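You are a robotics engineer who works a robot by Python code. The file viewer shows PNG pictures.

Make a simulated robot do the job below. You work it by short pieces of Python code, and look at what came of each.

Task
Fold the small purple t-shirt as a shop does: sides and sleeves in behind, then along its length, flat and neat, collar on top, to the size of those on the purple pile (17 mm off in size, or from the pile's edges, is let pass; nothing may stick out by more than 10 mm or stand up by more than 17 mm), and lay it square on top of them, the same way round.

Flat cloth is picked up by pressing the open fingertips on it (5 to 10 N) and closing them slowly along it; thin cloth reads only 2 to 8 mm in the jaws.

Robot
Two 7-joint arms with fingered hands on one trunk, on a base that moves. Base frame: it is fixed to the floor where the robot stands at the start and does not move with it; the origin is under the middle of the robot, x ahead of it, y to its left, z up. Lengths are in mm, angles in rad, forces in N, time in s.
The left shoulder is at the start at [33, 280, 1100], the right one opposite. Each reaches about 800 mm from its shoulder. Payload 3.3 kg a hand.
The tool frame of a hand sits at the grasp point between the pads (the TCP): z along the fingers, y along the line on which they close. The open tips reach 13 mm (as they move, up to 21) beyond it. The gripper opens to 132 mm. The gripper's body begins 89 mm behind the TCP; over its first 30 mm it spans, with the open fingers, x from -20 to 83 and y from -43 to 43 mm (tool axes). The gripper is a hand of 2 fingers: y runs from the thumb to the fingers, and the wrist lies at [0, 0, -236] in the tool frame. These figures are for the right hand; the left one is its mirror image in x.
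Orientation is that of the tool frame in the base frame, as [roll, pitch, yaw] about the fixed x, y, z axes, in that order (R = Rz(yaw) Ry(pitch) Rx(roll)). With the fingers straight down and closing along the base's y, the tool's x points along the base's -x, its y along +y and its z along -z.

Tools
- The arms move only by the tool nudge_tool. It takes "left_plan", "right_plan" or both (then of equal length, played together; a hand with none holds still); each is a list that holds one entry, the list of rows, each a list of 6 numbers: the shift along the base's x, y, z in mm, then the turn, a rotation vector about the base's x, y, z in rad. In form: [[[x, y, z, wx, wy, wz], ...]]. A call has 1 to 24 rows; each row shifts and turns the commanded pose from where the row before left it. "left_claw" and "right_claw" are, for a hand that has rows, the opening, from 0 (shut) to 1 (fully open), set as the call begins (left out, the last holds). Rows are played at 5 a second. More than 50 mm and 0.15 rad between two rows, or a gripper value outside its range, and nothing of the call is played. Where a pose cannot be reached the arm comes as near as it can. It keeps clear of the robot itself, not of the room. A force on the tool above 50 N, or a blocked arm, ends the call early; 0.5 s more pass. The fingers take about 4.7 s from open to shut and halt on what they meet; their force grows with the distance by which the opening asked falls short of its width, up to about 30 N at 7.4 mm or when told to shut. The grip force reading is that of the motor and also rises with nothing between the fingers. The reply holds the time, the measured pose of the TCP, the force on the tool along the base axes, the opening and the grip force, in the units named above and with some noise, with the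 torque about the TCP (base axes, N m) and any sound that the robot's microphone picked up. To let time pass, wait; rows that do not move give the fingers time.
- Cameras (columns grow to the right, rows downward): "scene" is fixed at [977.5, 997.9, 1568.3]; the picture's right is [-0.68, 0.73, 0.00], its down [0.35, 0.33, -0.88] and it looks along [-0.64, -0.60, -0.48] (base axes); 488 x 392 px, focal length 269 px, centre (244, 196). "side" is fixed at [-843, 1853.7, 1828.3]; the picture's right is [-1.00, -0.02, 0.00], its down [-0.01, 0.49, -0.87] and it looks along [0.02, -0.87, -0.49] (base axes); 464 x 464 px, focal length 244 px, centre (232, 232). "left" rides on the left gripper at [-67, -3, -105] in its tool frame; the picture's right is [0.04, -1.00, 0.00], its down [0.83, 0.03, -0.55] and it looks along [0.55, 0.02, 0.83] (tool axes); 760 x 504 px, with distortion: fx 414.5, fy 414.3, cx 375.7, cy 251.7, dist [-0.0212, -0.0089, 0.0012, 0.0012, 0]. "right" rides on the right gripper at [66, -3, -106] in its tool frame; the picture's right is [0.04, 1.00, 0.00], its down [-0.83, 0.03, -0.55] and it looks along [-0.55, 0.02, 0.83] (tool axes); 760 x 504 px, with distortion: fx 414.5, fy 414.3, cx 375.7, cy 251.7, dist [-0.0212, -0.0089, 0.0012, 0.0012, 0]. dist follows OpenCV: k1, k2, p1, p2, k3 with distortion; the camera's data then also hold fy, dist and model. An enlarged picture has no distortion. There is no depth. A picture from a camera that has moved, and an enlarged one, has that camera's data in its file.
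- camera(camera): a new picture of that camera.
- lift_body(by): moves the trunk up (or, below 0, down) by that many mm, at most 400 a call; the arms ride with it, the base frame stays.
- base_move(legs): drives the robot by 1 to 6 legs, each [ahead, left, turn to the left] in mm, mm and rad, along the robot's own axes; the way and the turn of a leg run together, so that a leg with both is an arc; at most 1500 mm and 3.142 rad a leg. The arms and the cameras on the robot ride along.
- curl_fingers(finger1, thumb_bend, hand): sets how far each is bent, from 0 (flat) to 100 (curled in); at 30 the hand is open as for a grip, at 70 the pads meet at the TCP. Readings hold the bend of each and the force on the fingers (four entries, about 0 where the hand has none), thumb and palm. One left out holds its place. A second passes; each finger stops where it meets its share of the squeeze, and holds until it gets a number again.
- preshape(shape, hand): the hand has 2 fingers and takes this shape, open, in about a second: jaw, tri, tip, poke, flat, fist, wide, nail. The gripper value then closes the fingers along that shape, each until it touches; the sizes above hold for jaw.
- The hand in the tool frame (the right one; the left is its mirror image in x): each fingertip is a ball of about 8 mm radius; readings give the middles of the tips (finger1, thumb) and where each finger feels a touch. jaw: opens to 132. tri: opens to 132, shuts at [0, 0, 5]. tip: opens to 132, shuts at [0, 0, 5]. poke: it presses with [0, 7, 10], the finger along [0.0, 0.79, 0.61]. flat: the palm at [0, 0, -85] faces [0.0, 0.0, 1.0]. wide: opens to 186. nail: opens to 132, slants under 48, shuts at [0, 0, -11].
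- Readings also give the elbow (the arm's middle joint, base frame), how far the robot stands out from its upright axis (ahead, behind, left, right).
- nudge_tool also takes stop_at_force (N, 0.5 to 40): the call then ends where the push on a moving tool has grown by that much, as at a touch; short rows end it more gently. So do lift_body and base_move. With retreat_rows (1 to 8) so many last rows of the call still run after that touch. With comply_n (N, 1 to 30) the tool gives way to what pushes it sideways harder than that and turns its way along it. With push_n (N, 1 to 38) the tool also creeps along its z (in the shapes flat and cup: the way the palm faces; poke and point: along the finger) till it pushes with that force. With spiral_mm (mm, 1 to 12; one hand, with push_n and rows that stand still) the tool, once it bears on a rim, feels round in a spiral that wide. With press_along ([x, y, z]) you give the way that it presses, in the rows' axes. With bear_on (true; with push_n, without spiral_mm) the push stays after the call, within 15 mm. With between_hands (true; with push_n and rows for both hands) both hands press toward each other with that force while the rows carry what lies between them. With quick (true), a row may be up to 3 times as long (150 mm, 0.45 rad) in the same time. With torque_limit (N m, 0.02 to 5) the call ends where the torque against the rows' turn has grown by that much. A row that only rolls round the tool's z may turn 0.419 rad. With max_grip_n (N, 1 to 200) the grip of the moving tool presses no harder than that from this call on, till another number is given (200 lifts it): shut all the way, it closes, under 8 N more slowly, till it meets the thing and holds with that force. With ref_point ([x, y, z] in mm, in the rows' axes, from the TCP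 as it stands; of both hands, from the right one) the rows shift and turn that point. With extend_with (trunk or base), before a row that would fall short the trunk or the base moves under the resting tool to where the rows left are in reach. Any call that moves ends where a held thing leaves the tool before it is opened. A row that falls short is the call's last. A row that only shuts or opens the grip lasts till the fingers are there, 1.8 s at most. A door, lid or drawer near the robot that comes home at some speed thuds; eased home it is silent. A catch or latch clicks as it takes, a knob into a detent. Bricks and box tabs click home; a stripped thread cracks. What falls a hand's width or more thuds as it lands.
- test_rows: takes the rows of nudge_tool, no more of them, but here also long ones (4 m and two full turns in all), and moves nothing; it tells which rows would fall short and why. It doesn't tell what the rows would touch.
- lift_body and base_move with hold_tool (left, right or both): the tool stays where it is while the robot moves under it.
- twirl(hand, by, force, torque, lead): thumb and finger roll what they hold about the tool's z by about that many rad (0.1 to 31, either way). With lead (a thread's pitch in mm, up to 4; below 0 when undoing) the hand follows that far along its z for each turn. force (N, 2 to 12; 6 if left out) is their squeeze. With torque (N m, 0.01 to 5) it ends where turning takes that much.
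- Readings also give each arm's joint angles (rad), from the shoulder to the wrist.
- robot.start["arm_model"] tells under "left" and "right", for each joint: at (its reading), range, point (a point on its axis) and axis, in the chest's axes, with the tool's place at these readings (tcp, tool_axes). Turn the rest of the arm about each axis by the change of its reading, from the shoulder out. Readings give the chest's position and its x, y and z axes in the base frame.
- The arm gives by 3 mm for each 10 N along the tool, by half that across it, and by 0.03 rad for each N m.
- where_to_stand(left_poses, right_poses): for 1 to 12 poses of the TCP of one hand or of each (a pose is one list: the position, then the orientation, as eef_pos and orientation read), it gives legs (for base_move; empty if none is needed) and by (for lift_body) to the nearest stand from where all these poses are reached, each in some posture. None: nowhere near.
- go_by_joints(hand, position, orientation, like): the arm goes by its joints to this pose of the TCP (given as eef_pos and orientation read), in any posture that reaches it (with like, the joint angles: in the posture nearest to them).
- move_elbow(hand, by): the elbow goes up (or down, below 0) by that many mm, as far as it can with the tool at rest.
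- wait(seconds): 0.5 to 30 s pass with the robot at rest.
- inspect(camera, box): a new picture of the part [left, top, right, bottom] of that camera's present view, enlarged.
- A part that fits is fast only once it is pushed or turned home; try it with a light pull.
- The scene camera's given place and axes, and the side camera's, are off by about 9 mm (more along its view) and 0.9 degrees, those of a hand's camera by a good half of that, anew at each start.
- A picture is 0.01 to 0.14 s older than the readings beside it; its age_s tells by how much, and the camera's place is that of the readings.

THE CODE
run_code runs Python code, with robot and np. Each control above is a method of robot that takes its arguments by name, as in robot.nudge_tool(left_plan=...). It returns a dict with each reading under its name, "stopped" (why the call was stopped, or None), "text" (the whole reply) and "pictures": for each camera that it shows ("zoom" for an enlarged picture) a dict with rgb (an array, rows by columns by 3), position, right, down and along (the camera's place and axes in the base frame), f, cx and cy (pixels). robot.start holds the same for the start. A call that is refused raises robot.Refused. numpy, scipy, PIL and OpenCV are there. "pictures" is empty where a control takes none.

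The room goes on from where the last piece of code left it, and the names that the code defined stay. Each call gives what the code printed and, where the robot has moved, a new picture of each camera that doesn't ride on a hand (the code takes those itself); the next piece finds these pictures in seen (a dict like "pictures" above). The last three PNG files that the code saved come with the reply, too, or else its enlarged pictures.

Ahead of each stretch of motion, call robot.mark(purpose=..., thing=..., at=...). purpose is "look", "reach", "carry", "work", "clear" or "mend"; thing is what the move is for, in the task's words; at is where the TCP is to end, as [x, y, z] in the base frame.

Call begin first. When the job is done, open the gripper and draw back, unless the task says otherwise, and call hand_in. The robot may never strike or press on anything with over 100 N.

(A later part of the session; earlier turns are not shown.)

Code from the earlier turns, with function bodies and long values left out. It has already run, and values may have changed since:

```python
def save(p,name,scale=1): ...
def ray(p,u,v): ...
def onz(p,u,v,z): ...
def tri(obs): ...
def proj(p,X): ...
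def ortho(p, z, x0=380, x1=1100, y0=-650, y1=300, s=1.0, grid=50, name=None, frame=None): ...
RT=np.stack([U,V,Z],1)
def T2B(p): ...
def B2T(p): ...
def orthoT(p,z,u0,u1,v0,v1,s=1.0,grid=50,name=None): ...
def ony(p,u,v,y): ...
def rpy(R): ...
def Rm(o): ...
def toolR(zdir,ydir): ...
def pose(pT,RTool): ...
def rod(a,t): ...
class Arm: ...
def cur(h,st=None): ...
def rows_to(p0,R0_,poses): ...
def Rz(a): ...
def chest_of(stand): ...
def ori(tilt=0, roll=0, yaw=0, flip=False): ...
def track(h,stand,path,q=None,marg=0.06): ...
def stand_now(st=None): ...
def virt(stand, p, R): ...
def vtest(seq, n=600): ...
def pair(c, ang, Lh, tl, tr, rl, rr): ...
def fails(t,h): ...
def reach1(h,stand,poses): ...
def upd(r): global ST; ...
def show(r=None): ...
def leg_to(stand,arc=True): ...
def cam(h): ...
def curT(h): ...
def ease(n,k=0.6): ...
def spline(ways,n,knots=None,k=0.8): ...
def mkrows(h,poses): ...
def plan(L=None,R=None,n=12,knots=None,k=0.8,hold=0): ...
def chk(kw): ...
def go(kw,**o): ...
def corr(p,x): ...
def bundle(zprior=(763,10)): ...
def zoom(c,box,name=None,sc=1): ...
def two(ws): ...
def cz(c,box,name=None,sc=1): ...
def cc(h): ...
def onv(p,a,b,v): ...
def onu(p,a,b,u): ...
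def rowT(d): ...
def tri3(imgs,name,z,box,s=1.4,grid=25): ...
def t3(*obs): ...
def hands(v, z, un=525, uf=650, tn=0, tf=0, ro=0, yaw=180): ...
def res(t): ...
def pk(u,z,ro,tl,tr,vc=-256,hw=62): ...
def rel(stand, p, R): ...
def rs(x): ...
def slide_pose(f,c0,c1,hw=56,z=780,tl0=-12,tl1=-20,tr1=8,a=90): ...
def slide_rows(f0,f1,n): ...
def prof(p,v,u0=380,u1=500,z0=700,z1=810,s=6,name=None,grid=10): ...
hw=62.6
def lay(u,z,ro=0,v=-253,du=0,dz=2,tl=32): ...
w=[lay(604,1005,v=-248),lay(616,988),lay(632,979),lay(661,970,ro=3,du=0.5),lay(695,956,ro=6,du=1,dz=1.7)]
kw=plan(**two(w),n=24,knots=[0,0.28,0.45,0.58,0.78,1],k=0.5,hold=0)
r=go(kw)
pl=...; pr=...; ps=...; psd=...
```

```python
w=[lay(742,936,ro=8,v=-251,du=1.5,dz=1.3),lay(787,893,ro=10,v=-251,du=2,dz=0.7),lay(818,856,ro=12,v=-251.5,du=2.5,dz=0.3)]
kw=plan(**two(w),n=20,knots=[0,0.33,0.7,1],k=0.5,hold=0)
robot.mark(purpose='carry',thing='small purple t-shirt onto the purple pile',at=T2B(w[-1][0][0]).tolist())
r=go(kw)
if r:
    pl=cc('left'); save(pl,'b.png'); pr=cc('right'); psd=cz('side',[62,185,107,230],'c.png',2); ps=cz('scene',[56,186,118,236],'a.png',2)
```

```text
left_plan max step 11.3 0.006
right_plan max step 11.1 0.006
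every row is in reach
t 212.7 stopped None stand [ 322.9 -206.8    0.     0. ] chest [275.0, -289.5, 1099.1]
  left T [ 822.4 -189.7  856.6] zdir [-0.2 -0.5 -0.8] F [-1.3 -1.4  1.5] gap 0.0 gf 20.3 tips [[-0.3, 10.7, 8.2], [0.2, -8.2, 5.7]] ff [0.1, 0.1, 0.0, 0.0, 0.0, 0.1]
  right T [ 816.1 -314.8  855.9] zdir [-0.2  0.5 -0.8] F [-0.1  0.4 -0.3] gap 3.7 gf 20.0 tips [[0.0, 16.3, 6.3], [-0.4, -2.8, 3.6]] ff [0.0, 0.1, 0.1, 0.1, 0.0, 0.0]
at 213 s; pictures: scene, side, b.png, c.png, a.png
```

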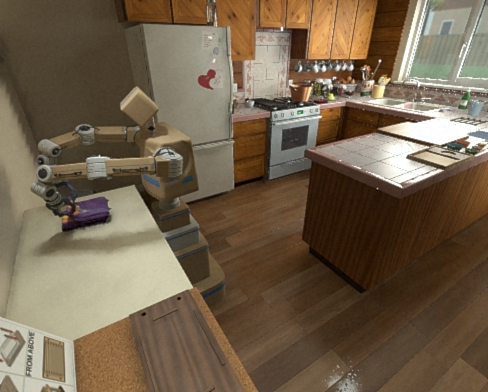

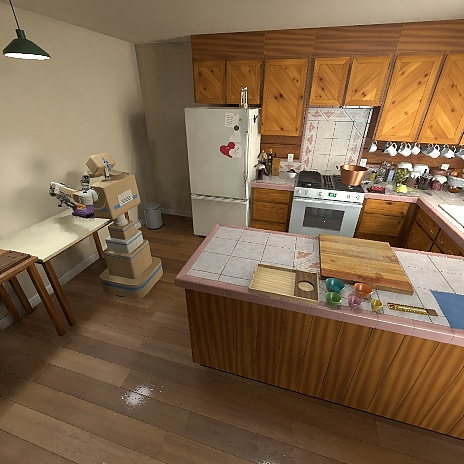

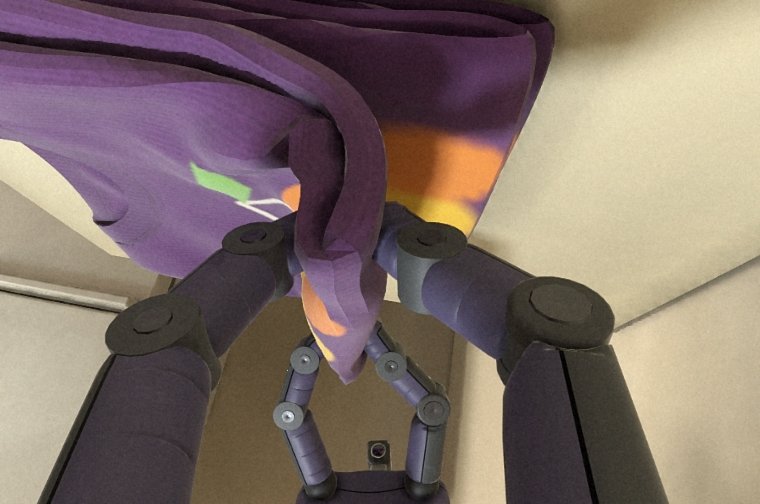

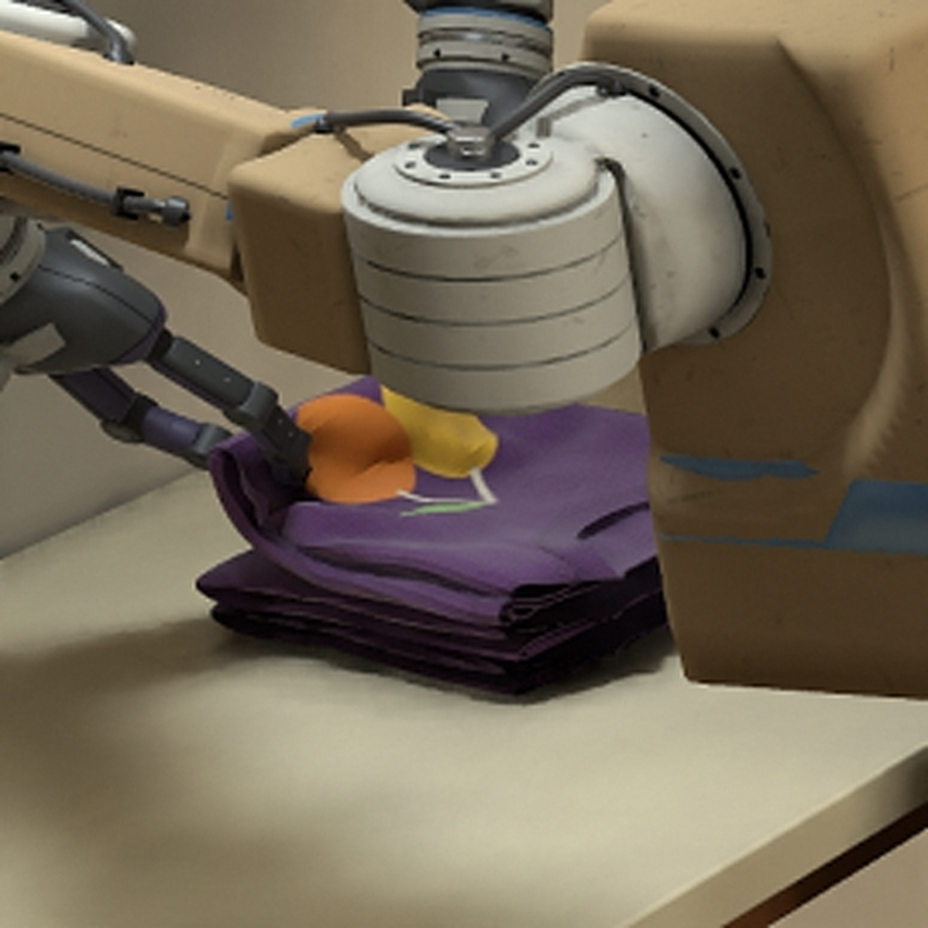

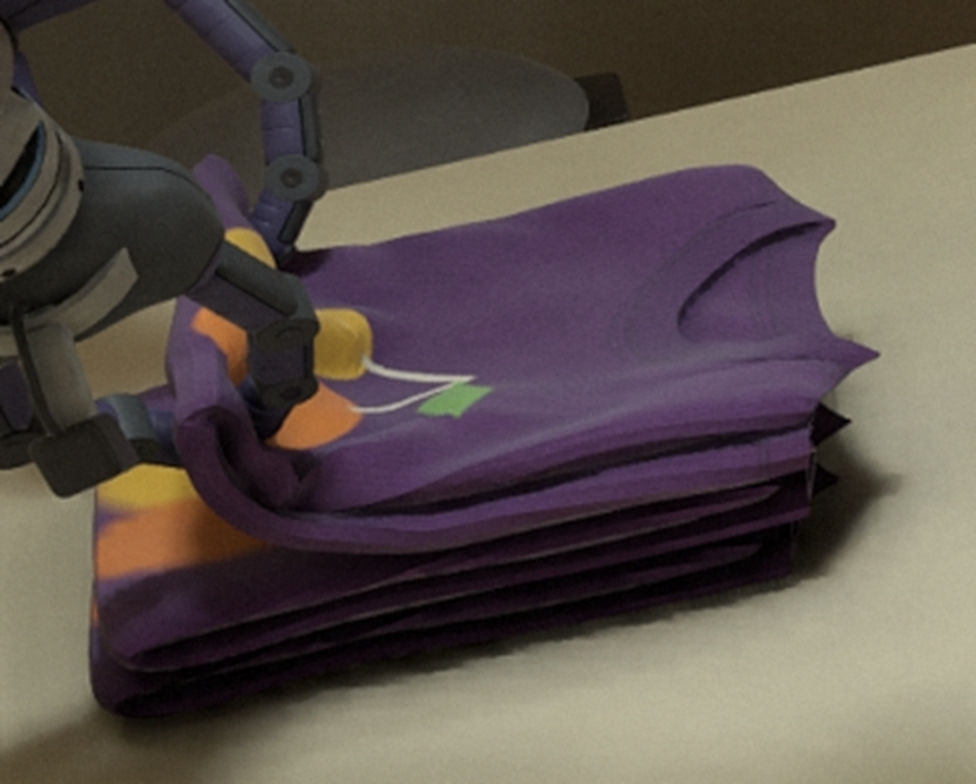

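```python
print('hemL',t3((ps,810/2,452/2),(psd,503/2,618/2)))
print('shL',t3((ps,800/2,415/2),(psd,505/2,593/2)))
print('pile hem corner',t3((ps,808/2,515/2),(psd,515/2,660/2)))
print('tipR',t3((ps,835/2,223/2),(pl,95,218)))
for z in (815,822,828): print('tipL',B2T(onz(ps,878/2,353/2,z)).round(0),'tipR',B2T(onz(ps,835/2,223/2,z)).round(0))
print('pile tipL',B2T(onz(ps,850/2,421/2,797)).round(0))
save(pr,'a.png')
prof(pl,-165,u0=720,u1=900,z0=755,z1=890,s=5,name='b.png'); prof(pr,-343,u0=720,u1=900,z0=755,z1=890,s=5,name='c.png')
```

```text
hemL (array([ 665.4, -157.7,  810.5]), [1.8, 1.8])
shL (array([ 665.2, -162.8,  821.8]), [2.2, 2.2])
pile hem corner (array([ 671.1, -162.2,  785.3]), [1.6, 1.6])
tipR (array([ 635.3, -304.7,  818.1]), [1.7, 1.7])
tipL [ 636. -209.  815.] tipR [ 635. -315.  815.]
tipL [ 637. -196.  822.] tipR [ 636. -300.  822.]
tipL [ 637. -185.  828.] tipR [ 636. -288.  828.]
pile tipL [ 651. -200.  797.]
at 213 s; pictures: a.png, b.png, c.png
```

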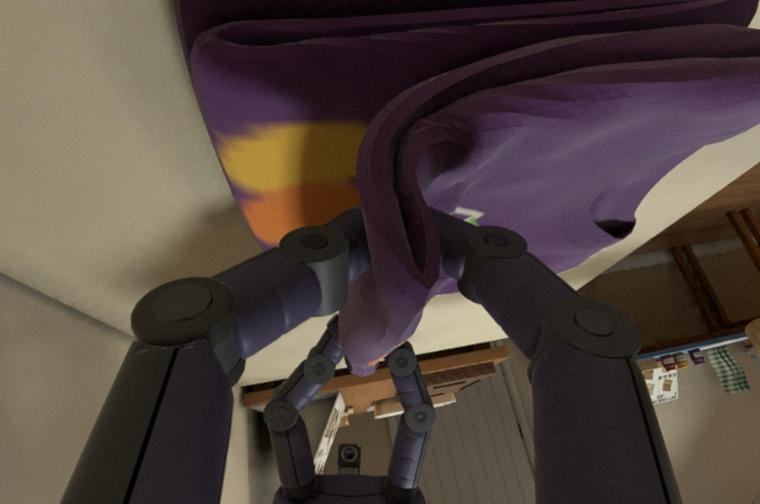

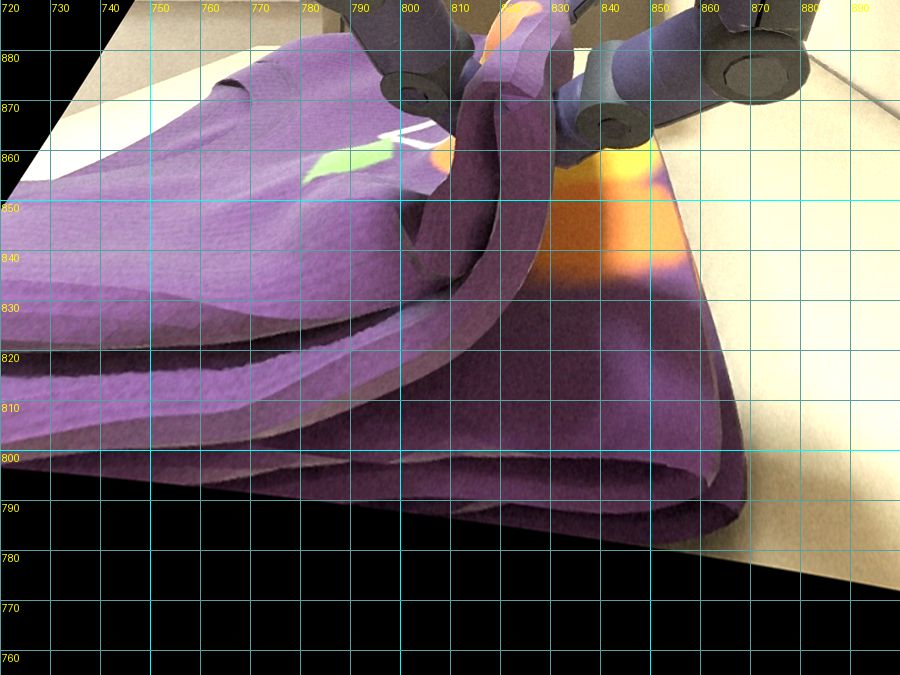

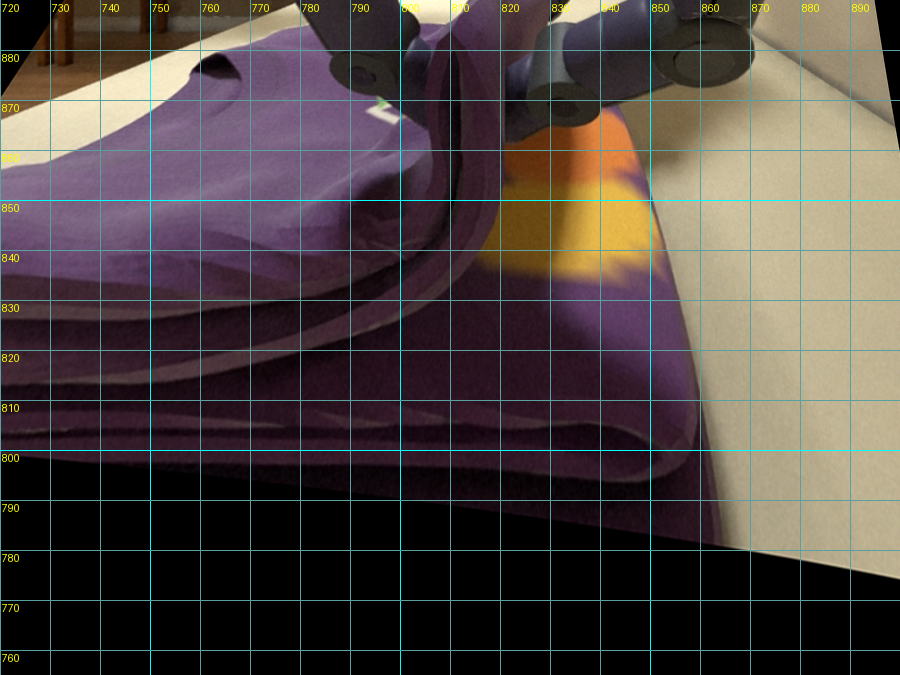

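```python
for ro in (12,15,18,21):
    w=[lay(844,830,ro=ro,v=-252,du=2.5,dz=0),lay(872,832,ro=ro-8,v=-252,du=2.5,dz=0)]
    S1=stand_now(); print(ro,res(vtest([(S1,)+x for x in w])))
w=[lay(834,842,ro=13,v=-251.5,du=2.5,dz=0),lay(843,830,ro=14,v=-252,du=2.5,dz=0)]
kw=plan(**two(w),n=9,k=0.5)
robot.mark(purpose='carry',thing='small purple t-shirt onto the purple pile',at=T2B(w[-1][0][0]).tolist())
r=go(kw)
if r:
    pl=cc('left'); pr=cc('right'); psd=cz('side',[62,185,107,230]); ps=cz('scene',[56,186,118,236],'a.png',2)
    prof(pl,-165,u0=720,u1=900,z0=755,z1=890,s=5,name='b.png'); prof(pr,-345,u0=720,u1=900,z0=755,z1=890,s=5,name='c.png')
```

```text
12 ok
15 ok
18 L[1]
21 L[1, 2]
left_plan max step 5.2 0.006
right_plan max step 5.3 0.006
every row is in reach
t 214.9 stopped None stand [ 322.9 -206.8    0.     0. ] chest [275.0, -289.4, 1098.9]
  left T [ 846.7 -189.9  829.5] zdir [-0.2 -0.5 -0.8] F [-1.7 -1.2  2.3] gap 0.0 gf 19.7 tips [[-0.3, 10.7, 8.2], [0.2, -8.2, 5.7]] ff [0.1, 0.0, 0.1, 0.1, 0.1, 0.0]
  right T [ 840.3 -314.2  829.4] zdir [-0.2  0.5 -0.8] F [-0.3  0.3  0. ] gap 3.7 gf 20.0 tips [[0.0, 16.3, 6.3], [-0.4, -2.8, 3.6]] ff [0.0, 0.1, 0.1, 0.1, 0.0, 0.0]
at 215 s; pictures: scene, side, a.png, b.png, c.png
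```

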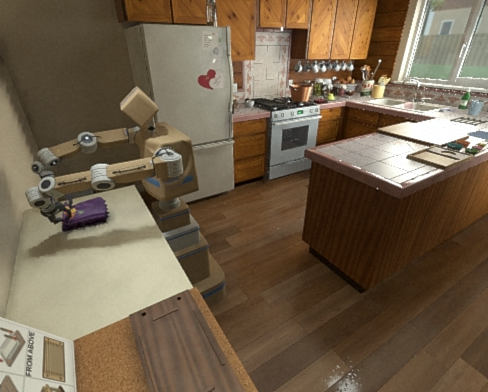

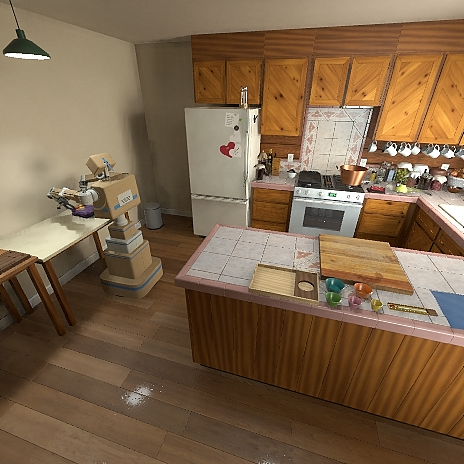

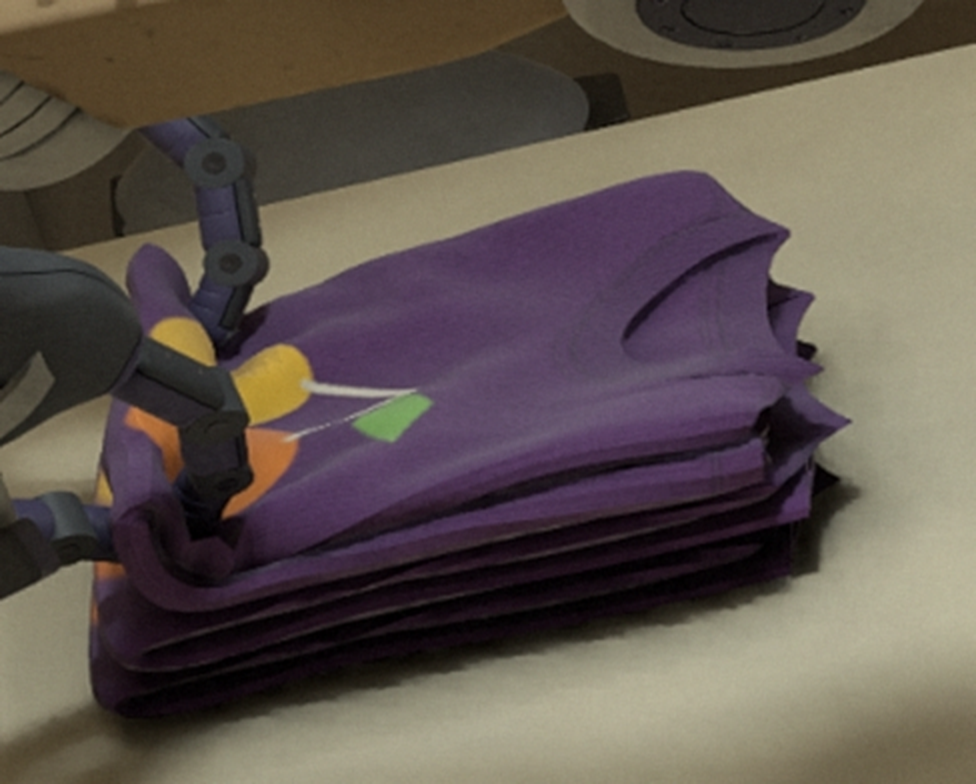

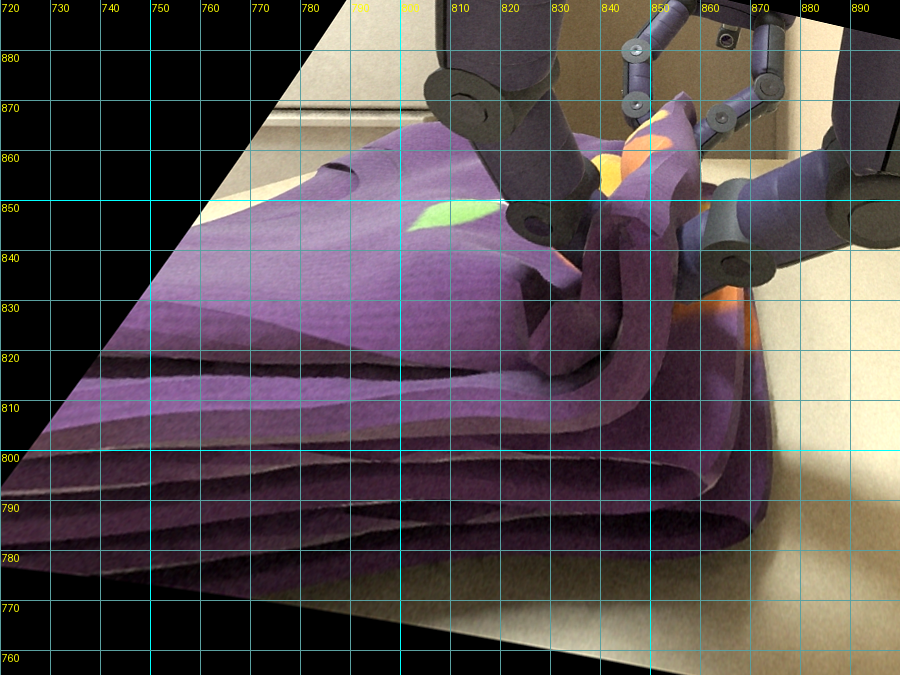

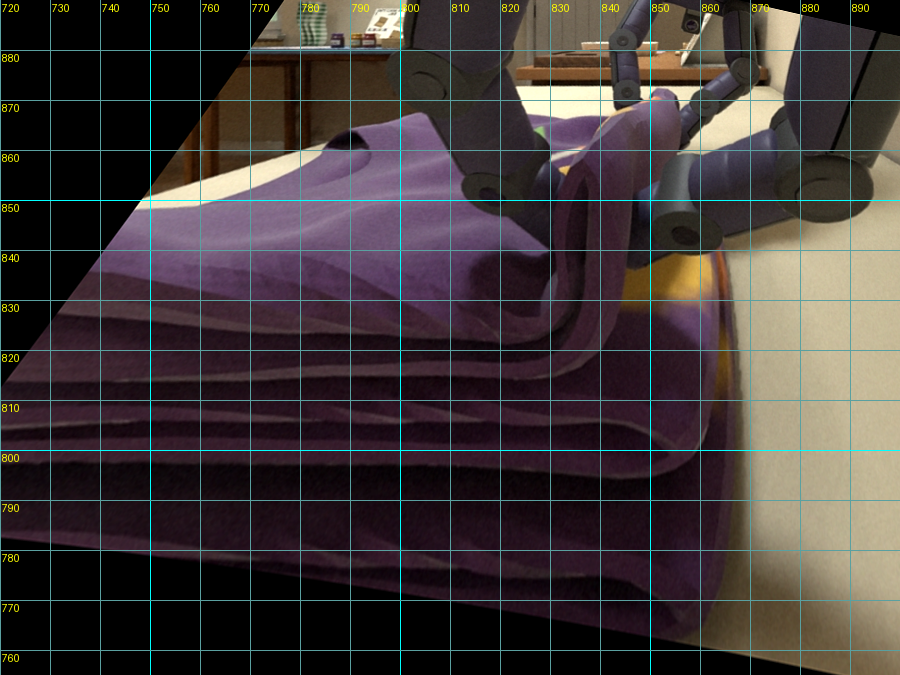

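```python
save(psd,'a.png',2); save(pl,'b.png'); save(pr,'c.png')
for z in (816,820,824): print('tipL',B2T(onz(ps,822/2,369/2,z)).round(0),'tipR',B2T(onz(ps,790/2,233/2,z)).round(0))
print('pile tipL',B2T(onz(ps,851/2,421/2,797)).round(0),'pile tipR',B2T(onz(ps,813/2,296/2,797)).round(0),'low tips',B2T(onz(ps,838/2,480/2,778)).round(0),B2T(onz(ps,816/2,350/2,778)).round(0))
print('hemL',onv(ps,765/2,470/2,-161).round(0),'shL',onv(ps,762/2,420/2,-164).round(0),'pile hem',onv(ps,808/2,515/2,-162).round(0),'pile sh',onv(ps,775/2,490/2,-162).round(0),'low hem',onv(ps,790/2,575/2,-162).round(0))
```

```text
tipL [ 654. -206.  816.] tipR [ 650. -313.  816.]
tipL [ 655. -198.  820.] tipR [ 650. -305.  820.]
tipL [ 655. -191.  824.] tipR [ 650. -297.  824.]
pile tipL [ 650. -200.  797.] pile tipR [ 649. -298.  797.] low tips [ 659. -196.  778.] [ 653. -293.  778.]
hemL [ 680. -161.  809.] shL [ 676. -164.  825.] pile hem [ 671. -162.  787.] pile sh [ 678. -162.  800.] low hem [ 681. -162.  767.]
at 215 s; pictures: a.png, b.png, c.png
```

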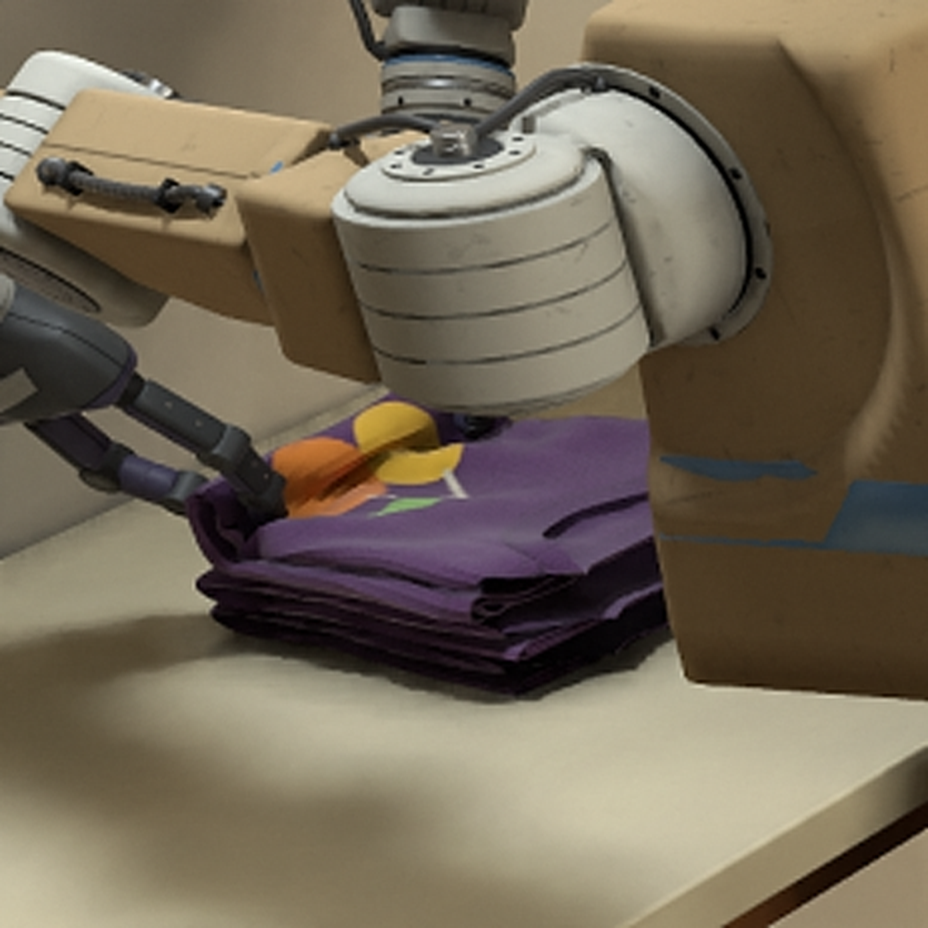

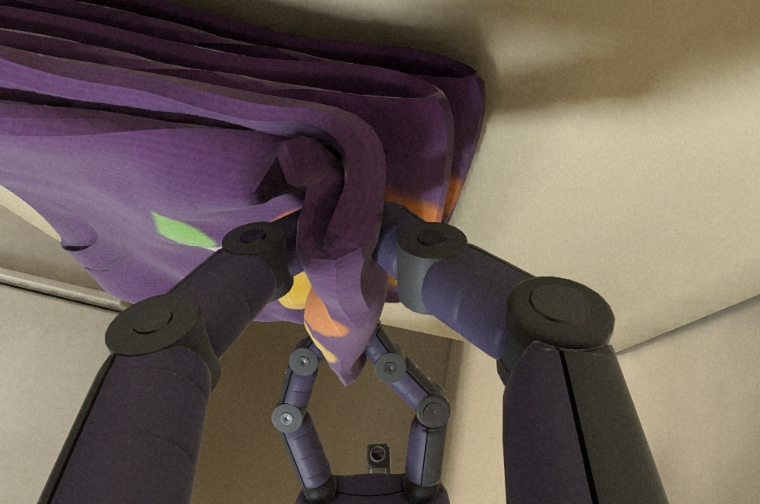

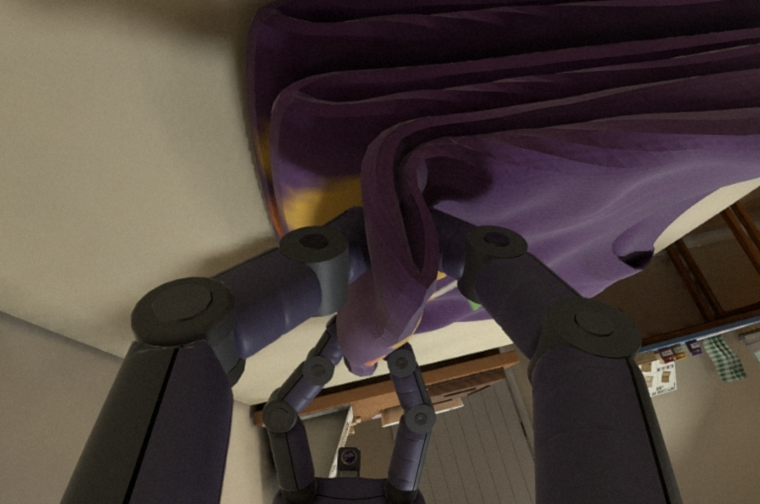

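```python
w=[lay(856,830.5,ro=10,v=-252,du=2.8,dz=0),lay(869,833,ro=6,v=-252,du=2.8,dz=0)]
kw=plan(**two(w),n=10,k=0.15,hold=1)
robot.mark(purpose='clear',thing='small purple t-shirt',at=T2B(w[-1][0][0]).tolist())
r=go(kw,left_claw=0.42,right_claw=0.42)
if r:
    pl=cc('left'); pr=cc('right'); psd=cz('side',[62,185,107,230]); ps=cz('scene',[52,186,114,236],'a.png',2)
    prof(pl,-165,u0=740,u1=920,z0=755,z1=890,s=5,name='b.png'); prof(pr,-345,u0=740,u1=920,z0=755,z1=890,s=5,name='c.png')
```

```text
left_plan max step 2.8 0.016
right_plan max step 2.8 0.016
every row is in reach
t 218.3 stopped None stand [ 322.9 -206.8    0.     0. ] chest [275.2, -289.4, 1099.4]
  left T [ 871.5 -189.2  832.4] zdir [-0.1 -0.5 -0.8] F [-1.3 -1.2  1.5] gap 56.7 gf 0.1 tips [[0.4, 36.2, 5.5], [-0.3, -37.1, 3.7]] ff [0.0, 0.0, 0.0, 0.1, 0.0, 0.1]
  right T [ 865.6 -314.7  833.4] zdir [-0.1  0.5 -0.8] F [-0.1  0.4 -0.1] gap 55.8 gf 0.0 tips [[-0.1, 36.4, 4.8], [-0.2, -36.1, 5.2]] ff [0.0, 0.0, 0.0, 0.0, 0.1, 0.0]
at 218 s; pictures: scene, side, a.png, b.png, c.png
```

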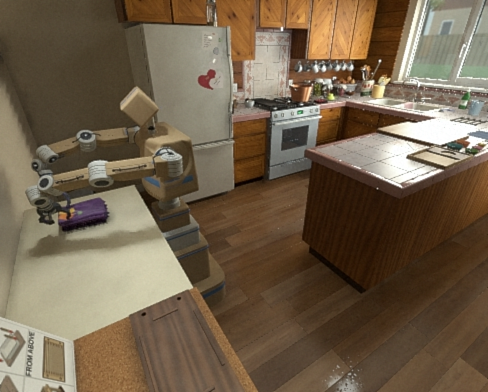

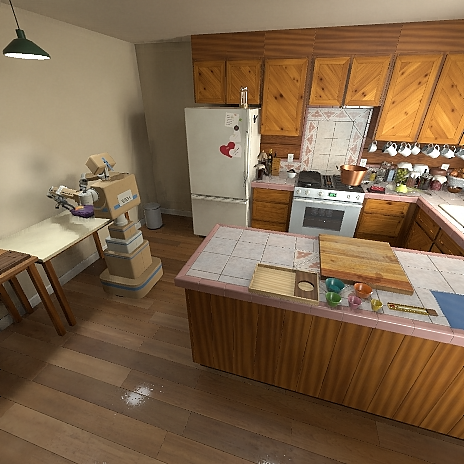

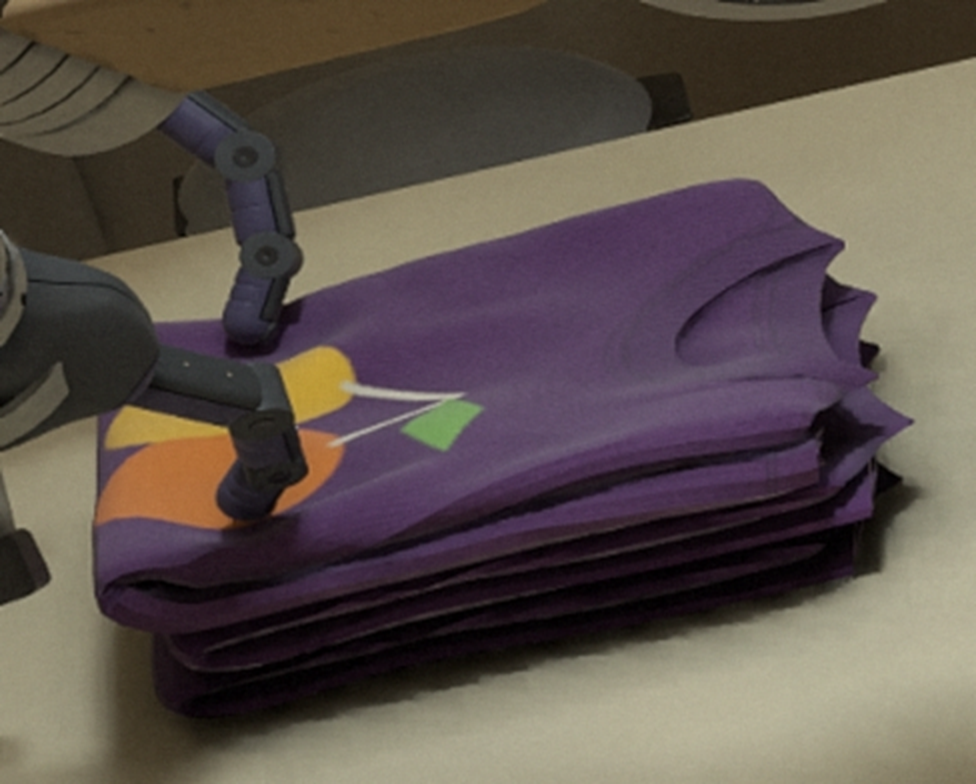

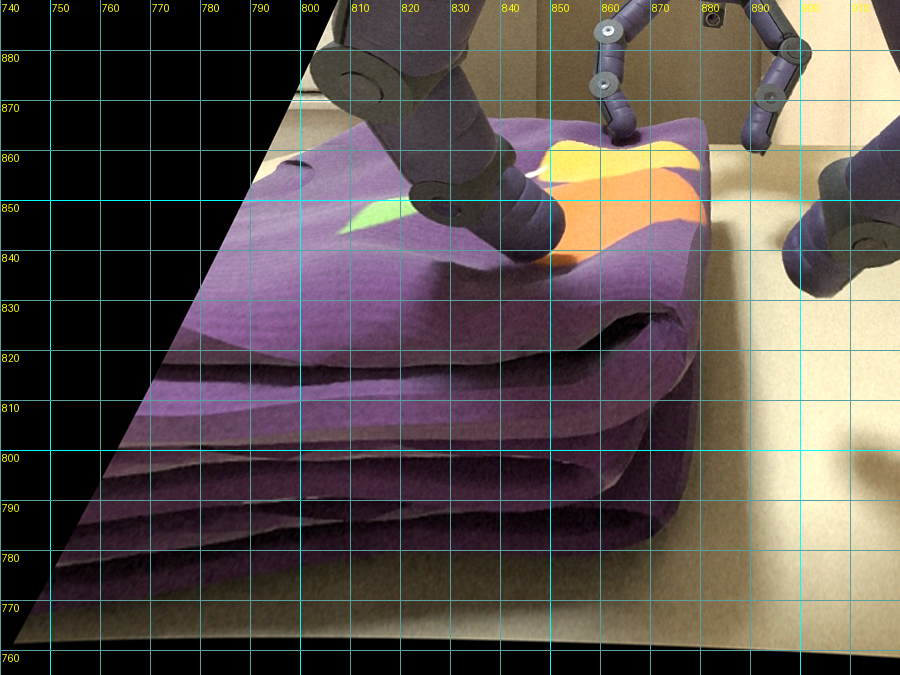

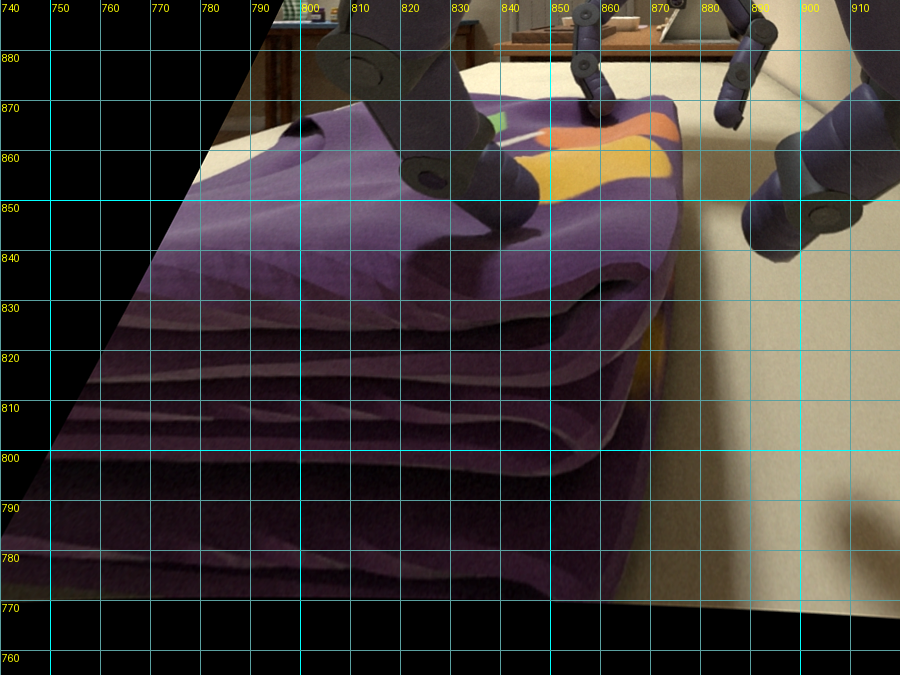

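```python
w=[lay(868,868,ro=0,v=-252,du=2.8,dz=0)]
kw=plan(**two(w),n=6,k=0.6,hold=2)
robot.mark(purpose='clear',thing='small purple t-shirt',at=T2B(w[-1][0][0]).tolist())
r=go(kw)
if r:
    pl=cc('left'); pr=cc('right'); psd=cz('side',[62,185,107,230]); ps=cz('scene',[52,186,114,236],'a.png',2)
    save(pl,'b.png'); save(pr,'c.png')
```

```text
left_plan max step 7.7 0.023
right_plan max step 7.5 0.023
every row is in reach
t 220.6 stopped None stand [ 322.9 -206.8    0.     0. ] chest [275.1, -289.4, 1099.0]
  left T [ 869.  -189.3  868.6] zdir [-0.  -0.5 -0.8] F [-1.6 -1.   1.8] gap 56.7 gf 0.0 tips [[0.4, 36.2, 5.5], [-0.3, -37.1, 3.7]] ff [0.0, 0.0, 0.0, 0.0, 0.0, 0.0]
  right T [ 865.3 -315.   868.4] zdir [ 0.   0.5 -0.8] F [ 0.   0.3 -0.4] gap 55.8 gf 0.1 tips [[-0.1, 36.4, 4.8], [-0.2, -36.1, 5.2]] ff [0.0, 0.0, 0.0, 0.0, 0.0, 0.0]
at 221 s; pictures: scene, side, a.png, b.png, c.png
```

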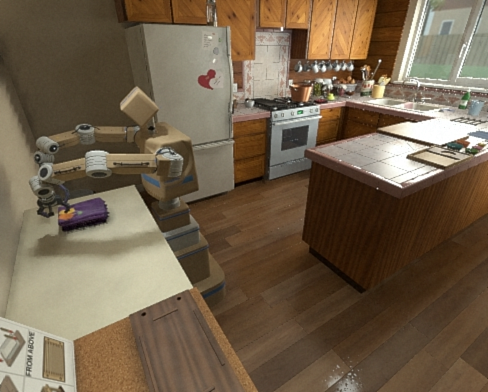

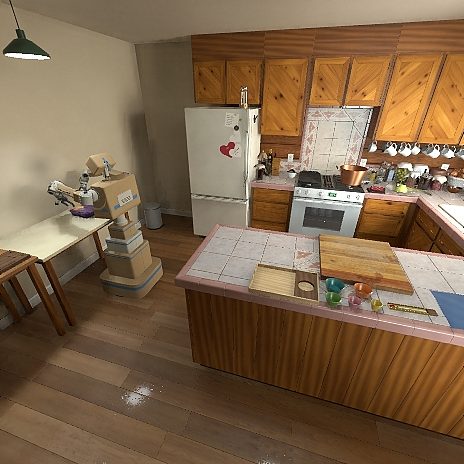

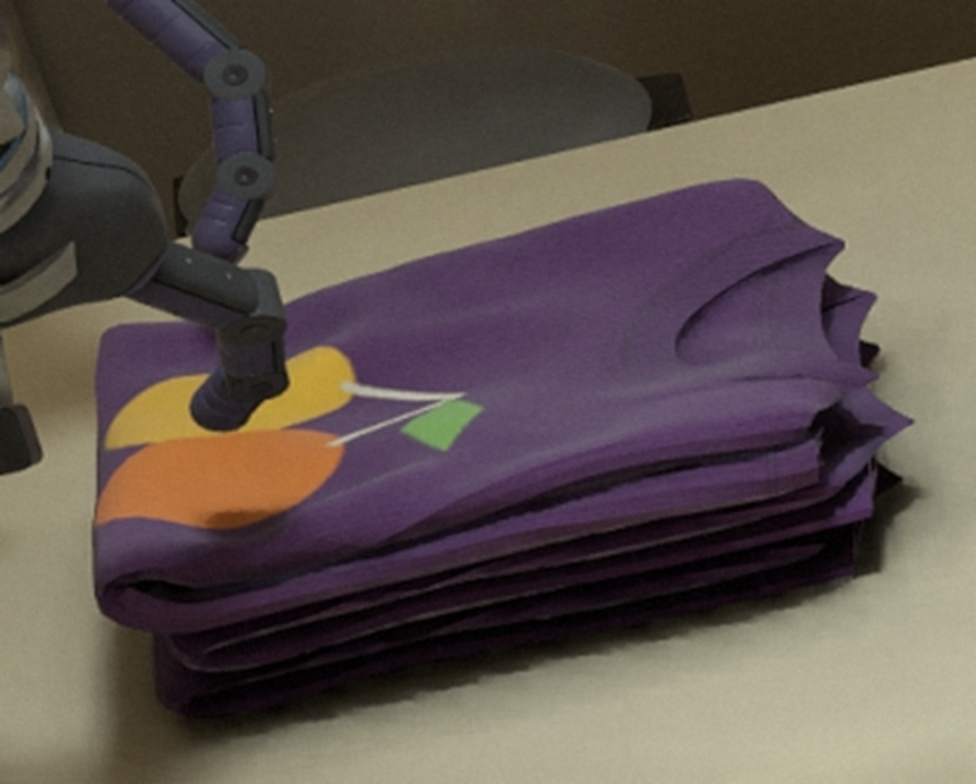

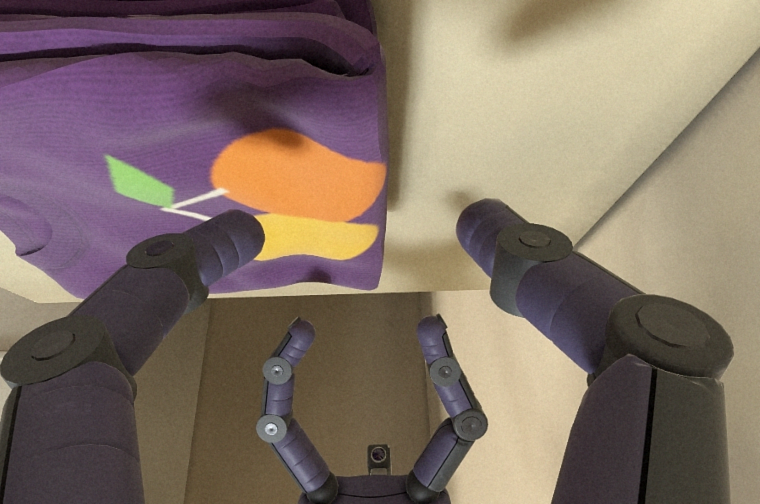

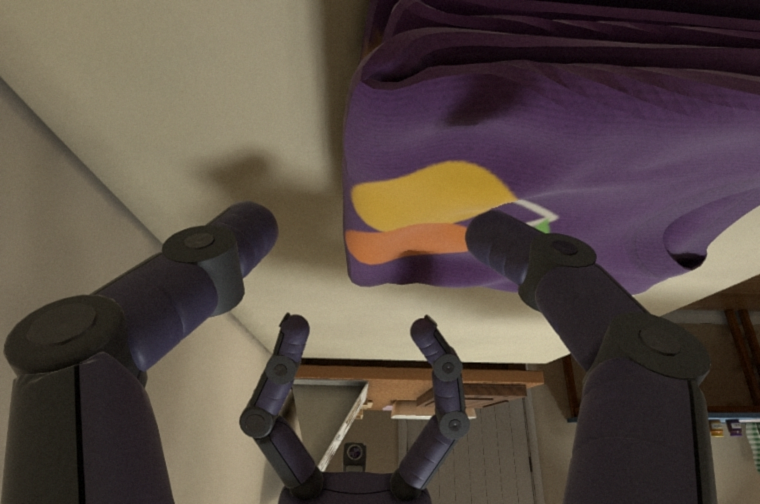

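```python
save(psd,'a.png',2)
prof(pl,-164,u0=740,u1=920,z0=755,z1=870,s=5,name='b.png'); prof(pr,-343,u0=740,u1=920,z0=755,z1=870,s=5,name='c.png')
P={'leaf tip':[(pl,106,155),(ps,446/2,451/2)],
'leaf far':[(pl,174,189),(ps,402/2,431/2)],
'stem apex':[(pl,162,209),(pr,558,217),(ps,465/2,396/2)],
'stem orange':[(pl,227,190),(ps,331/2,444/2)],
'stem yellow':[(pr,516,199),(ps,341/2,385/2)],
'yellow end':[(pl,378,230),(pr,352,193)],
'orange end':[(pl,386,172),(pr,346,240)],
'notch':[(pl,345,222),(pr,383,232)],
'corner L':[(pl,377,70),(ps,105/2,590/2)],
'corner R':[(pr,362,78),(pl,376,287)]}
for k,v in P.items(): print(k,t3(*v))
```

```text
leaf tip (array([ 782.9, -192.3,  832.6]), [0.8, 0.8])
leaf far (array([ 794.4, -217.7,  830.4]), [0.8, 0.8])
stem apex (array([ 774. , -248.4,  821.4]), [1.7, 1.5, 2.5])
stem orange (array([ 814.6, -220.7,  830.1]), [1.2, 1.2])
stem yellow (array([ 806.9, -273.3,  826.5]), [3.9, 3.9])
yellow end (array([ 874.7, -268.5,  823.9]), [0.2, 0.2])
orange end (array([ 878.8, -219.3,  823.3]), [0.1, 0.1])
notch (array([ 859.8, -245.9,  831.2]), [0.4, 0.4])
corner L (array([ 876.7, -159.7,  832.8]), [0.5, 0.5])
corner R (array([ 871.2, -338.7,  829.6]), [1.1, 1.1])
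at 221 s; pictures: a.png, b.png, c.png
```

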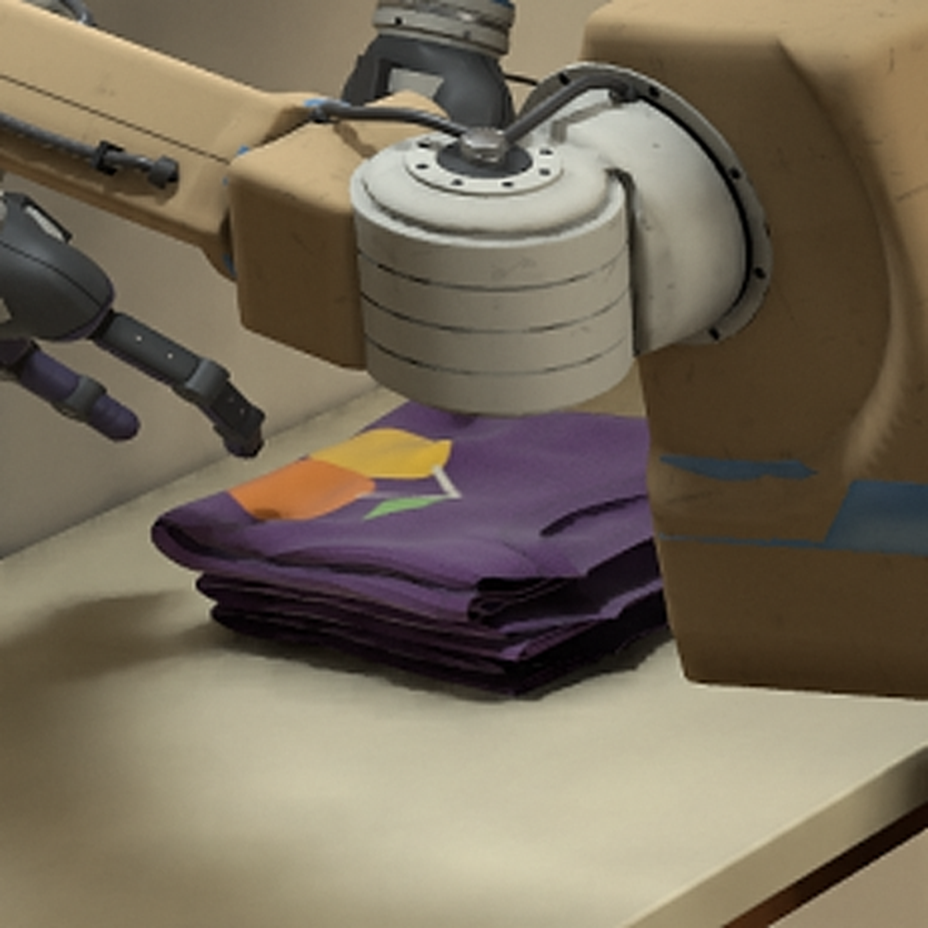

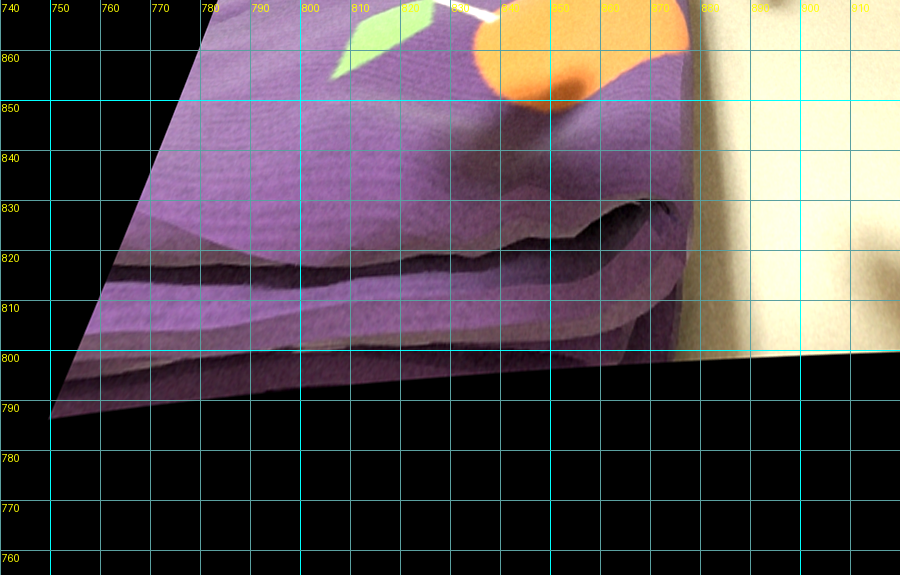

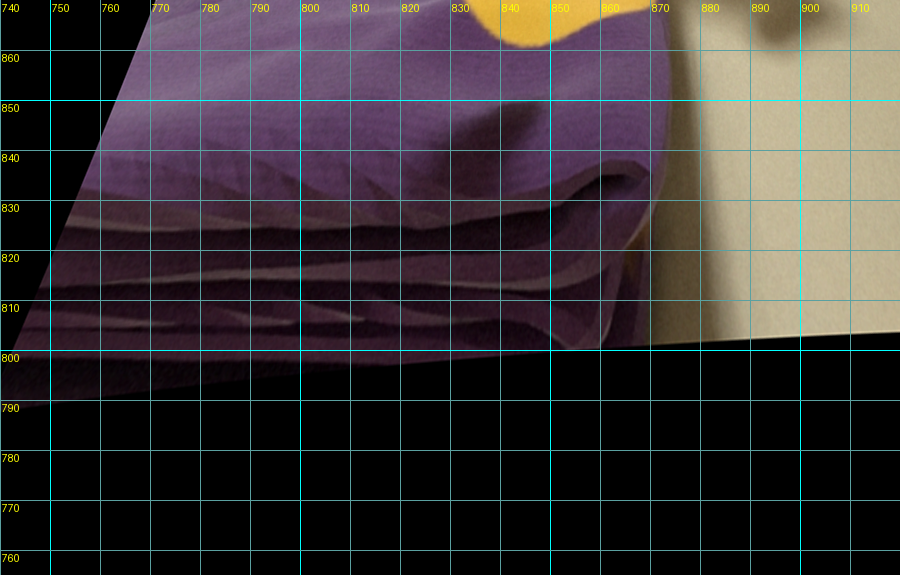

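```python
def pat(u,z,h,ro=0,v=-251,du=0,tl=32,dz=0):
    return ([u+du,v+h,z+dz],ori(-tl,ro,90)),([u-du,v-h,z-dz],ori(tl,ro,90))
w=[pat(842,852,76,4,du=2.5),pat(840,834,76,4,du=2.5)]
kw=plan(**two(w),n=7,knots=[0,0.65,1],k=0.4)
robot.mark(purpose='work',thing='pat the folded t-shirt flat',at=T2B(pat(840,820,76,4,du=2.5)[0][0]).tolist())
r=go(kw,left_claw=0.245,right_claw=0.245)
if r and not r['stopped']:
    rows=[rowT([0,0,-3.5])]*3+[rowT([0,0,-1.5])]*6
    r=upd(robot.nudge_tool(left_plan=[rows],right_plan=[rows],stop_at_force=7)); show(r)
    pl=cc('left'); pr=cc('right'); ps=cz('scene',[52,186,114,236],'a.png',2)
    prof(pl,-164,u0=740,u1=920,z0=755,z1=870,s=5,name='b.png'); prof(pr,-343,u0=740,u1=920,z0=755,z1=870,s=5,name='c.png')
```

```text
left_plan max step 8.8 0.02
right_plan max step 8.8 0.021
every row is in reach
t 222.5 stopped None stand [ 322.9 -206.8    0.     0. ] chest [275.1, -289.4, 1099.0]
  left T [ 842.4 -174.6  834.2] zdir [-0.1 -0.5 -0.8] F [-1.2 -0.5  1.9] gap 31.3 gf 0.0 tips [[0.5, 23.3, 4.7], [-0.3, -25.2, 4.3]] ff [0.1, 0.0, 0.1, 0.0, 0.0, 0.0]
  right T [ 837.2 -327.   833.1] zdir [-0.1  0.5 -0.8] F [-0.1  0.4 -0.1] gap 32.2 gf 0.1 tips [[-0.3, 24.4, 5.6], [0.3, -25.8, 4.8]] ff [0.1, 0.0, 0.0, 0.0, 0.0, 0.0]
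t 224.5 stopped stopped in row 8 (right hand): the force on the tool changed by as much as was asked; the commanded pose now lies on the row's line, as far along as the tool got stand [ 322.9 -206.8    0.     0. ] chest [274.6, -289.3, 1099.0]
  left T [ 842.8 -174.5  823. ] zdir [-0.1 -0.5 -0.8] F [-1.  -1.1  5.2] gap 32.5 gf 0.2 tips [[0.5, 23.3, 4.7], [-0.8, -23.5, 4.9]] ff [0.0, 0.1, 0.0, 0.0, 0.0, 0.0]
  right T [ 838.4 -326.7  823. ] zdir [-0.1  0.5 -0.8] F [0.5 0.4 3.3] gap 31.9 gf 0.2 tips [[-0.3, 24.4, 5.6], [0.2, -24.3, 4.9]] ff [0.1, 0.1, 0.1, 0.0, 0.0, 0.0]
at 225 s; pictures: scene, side, a.png, b.png, c.png
```

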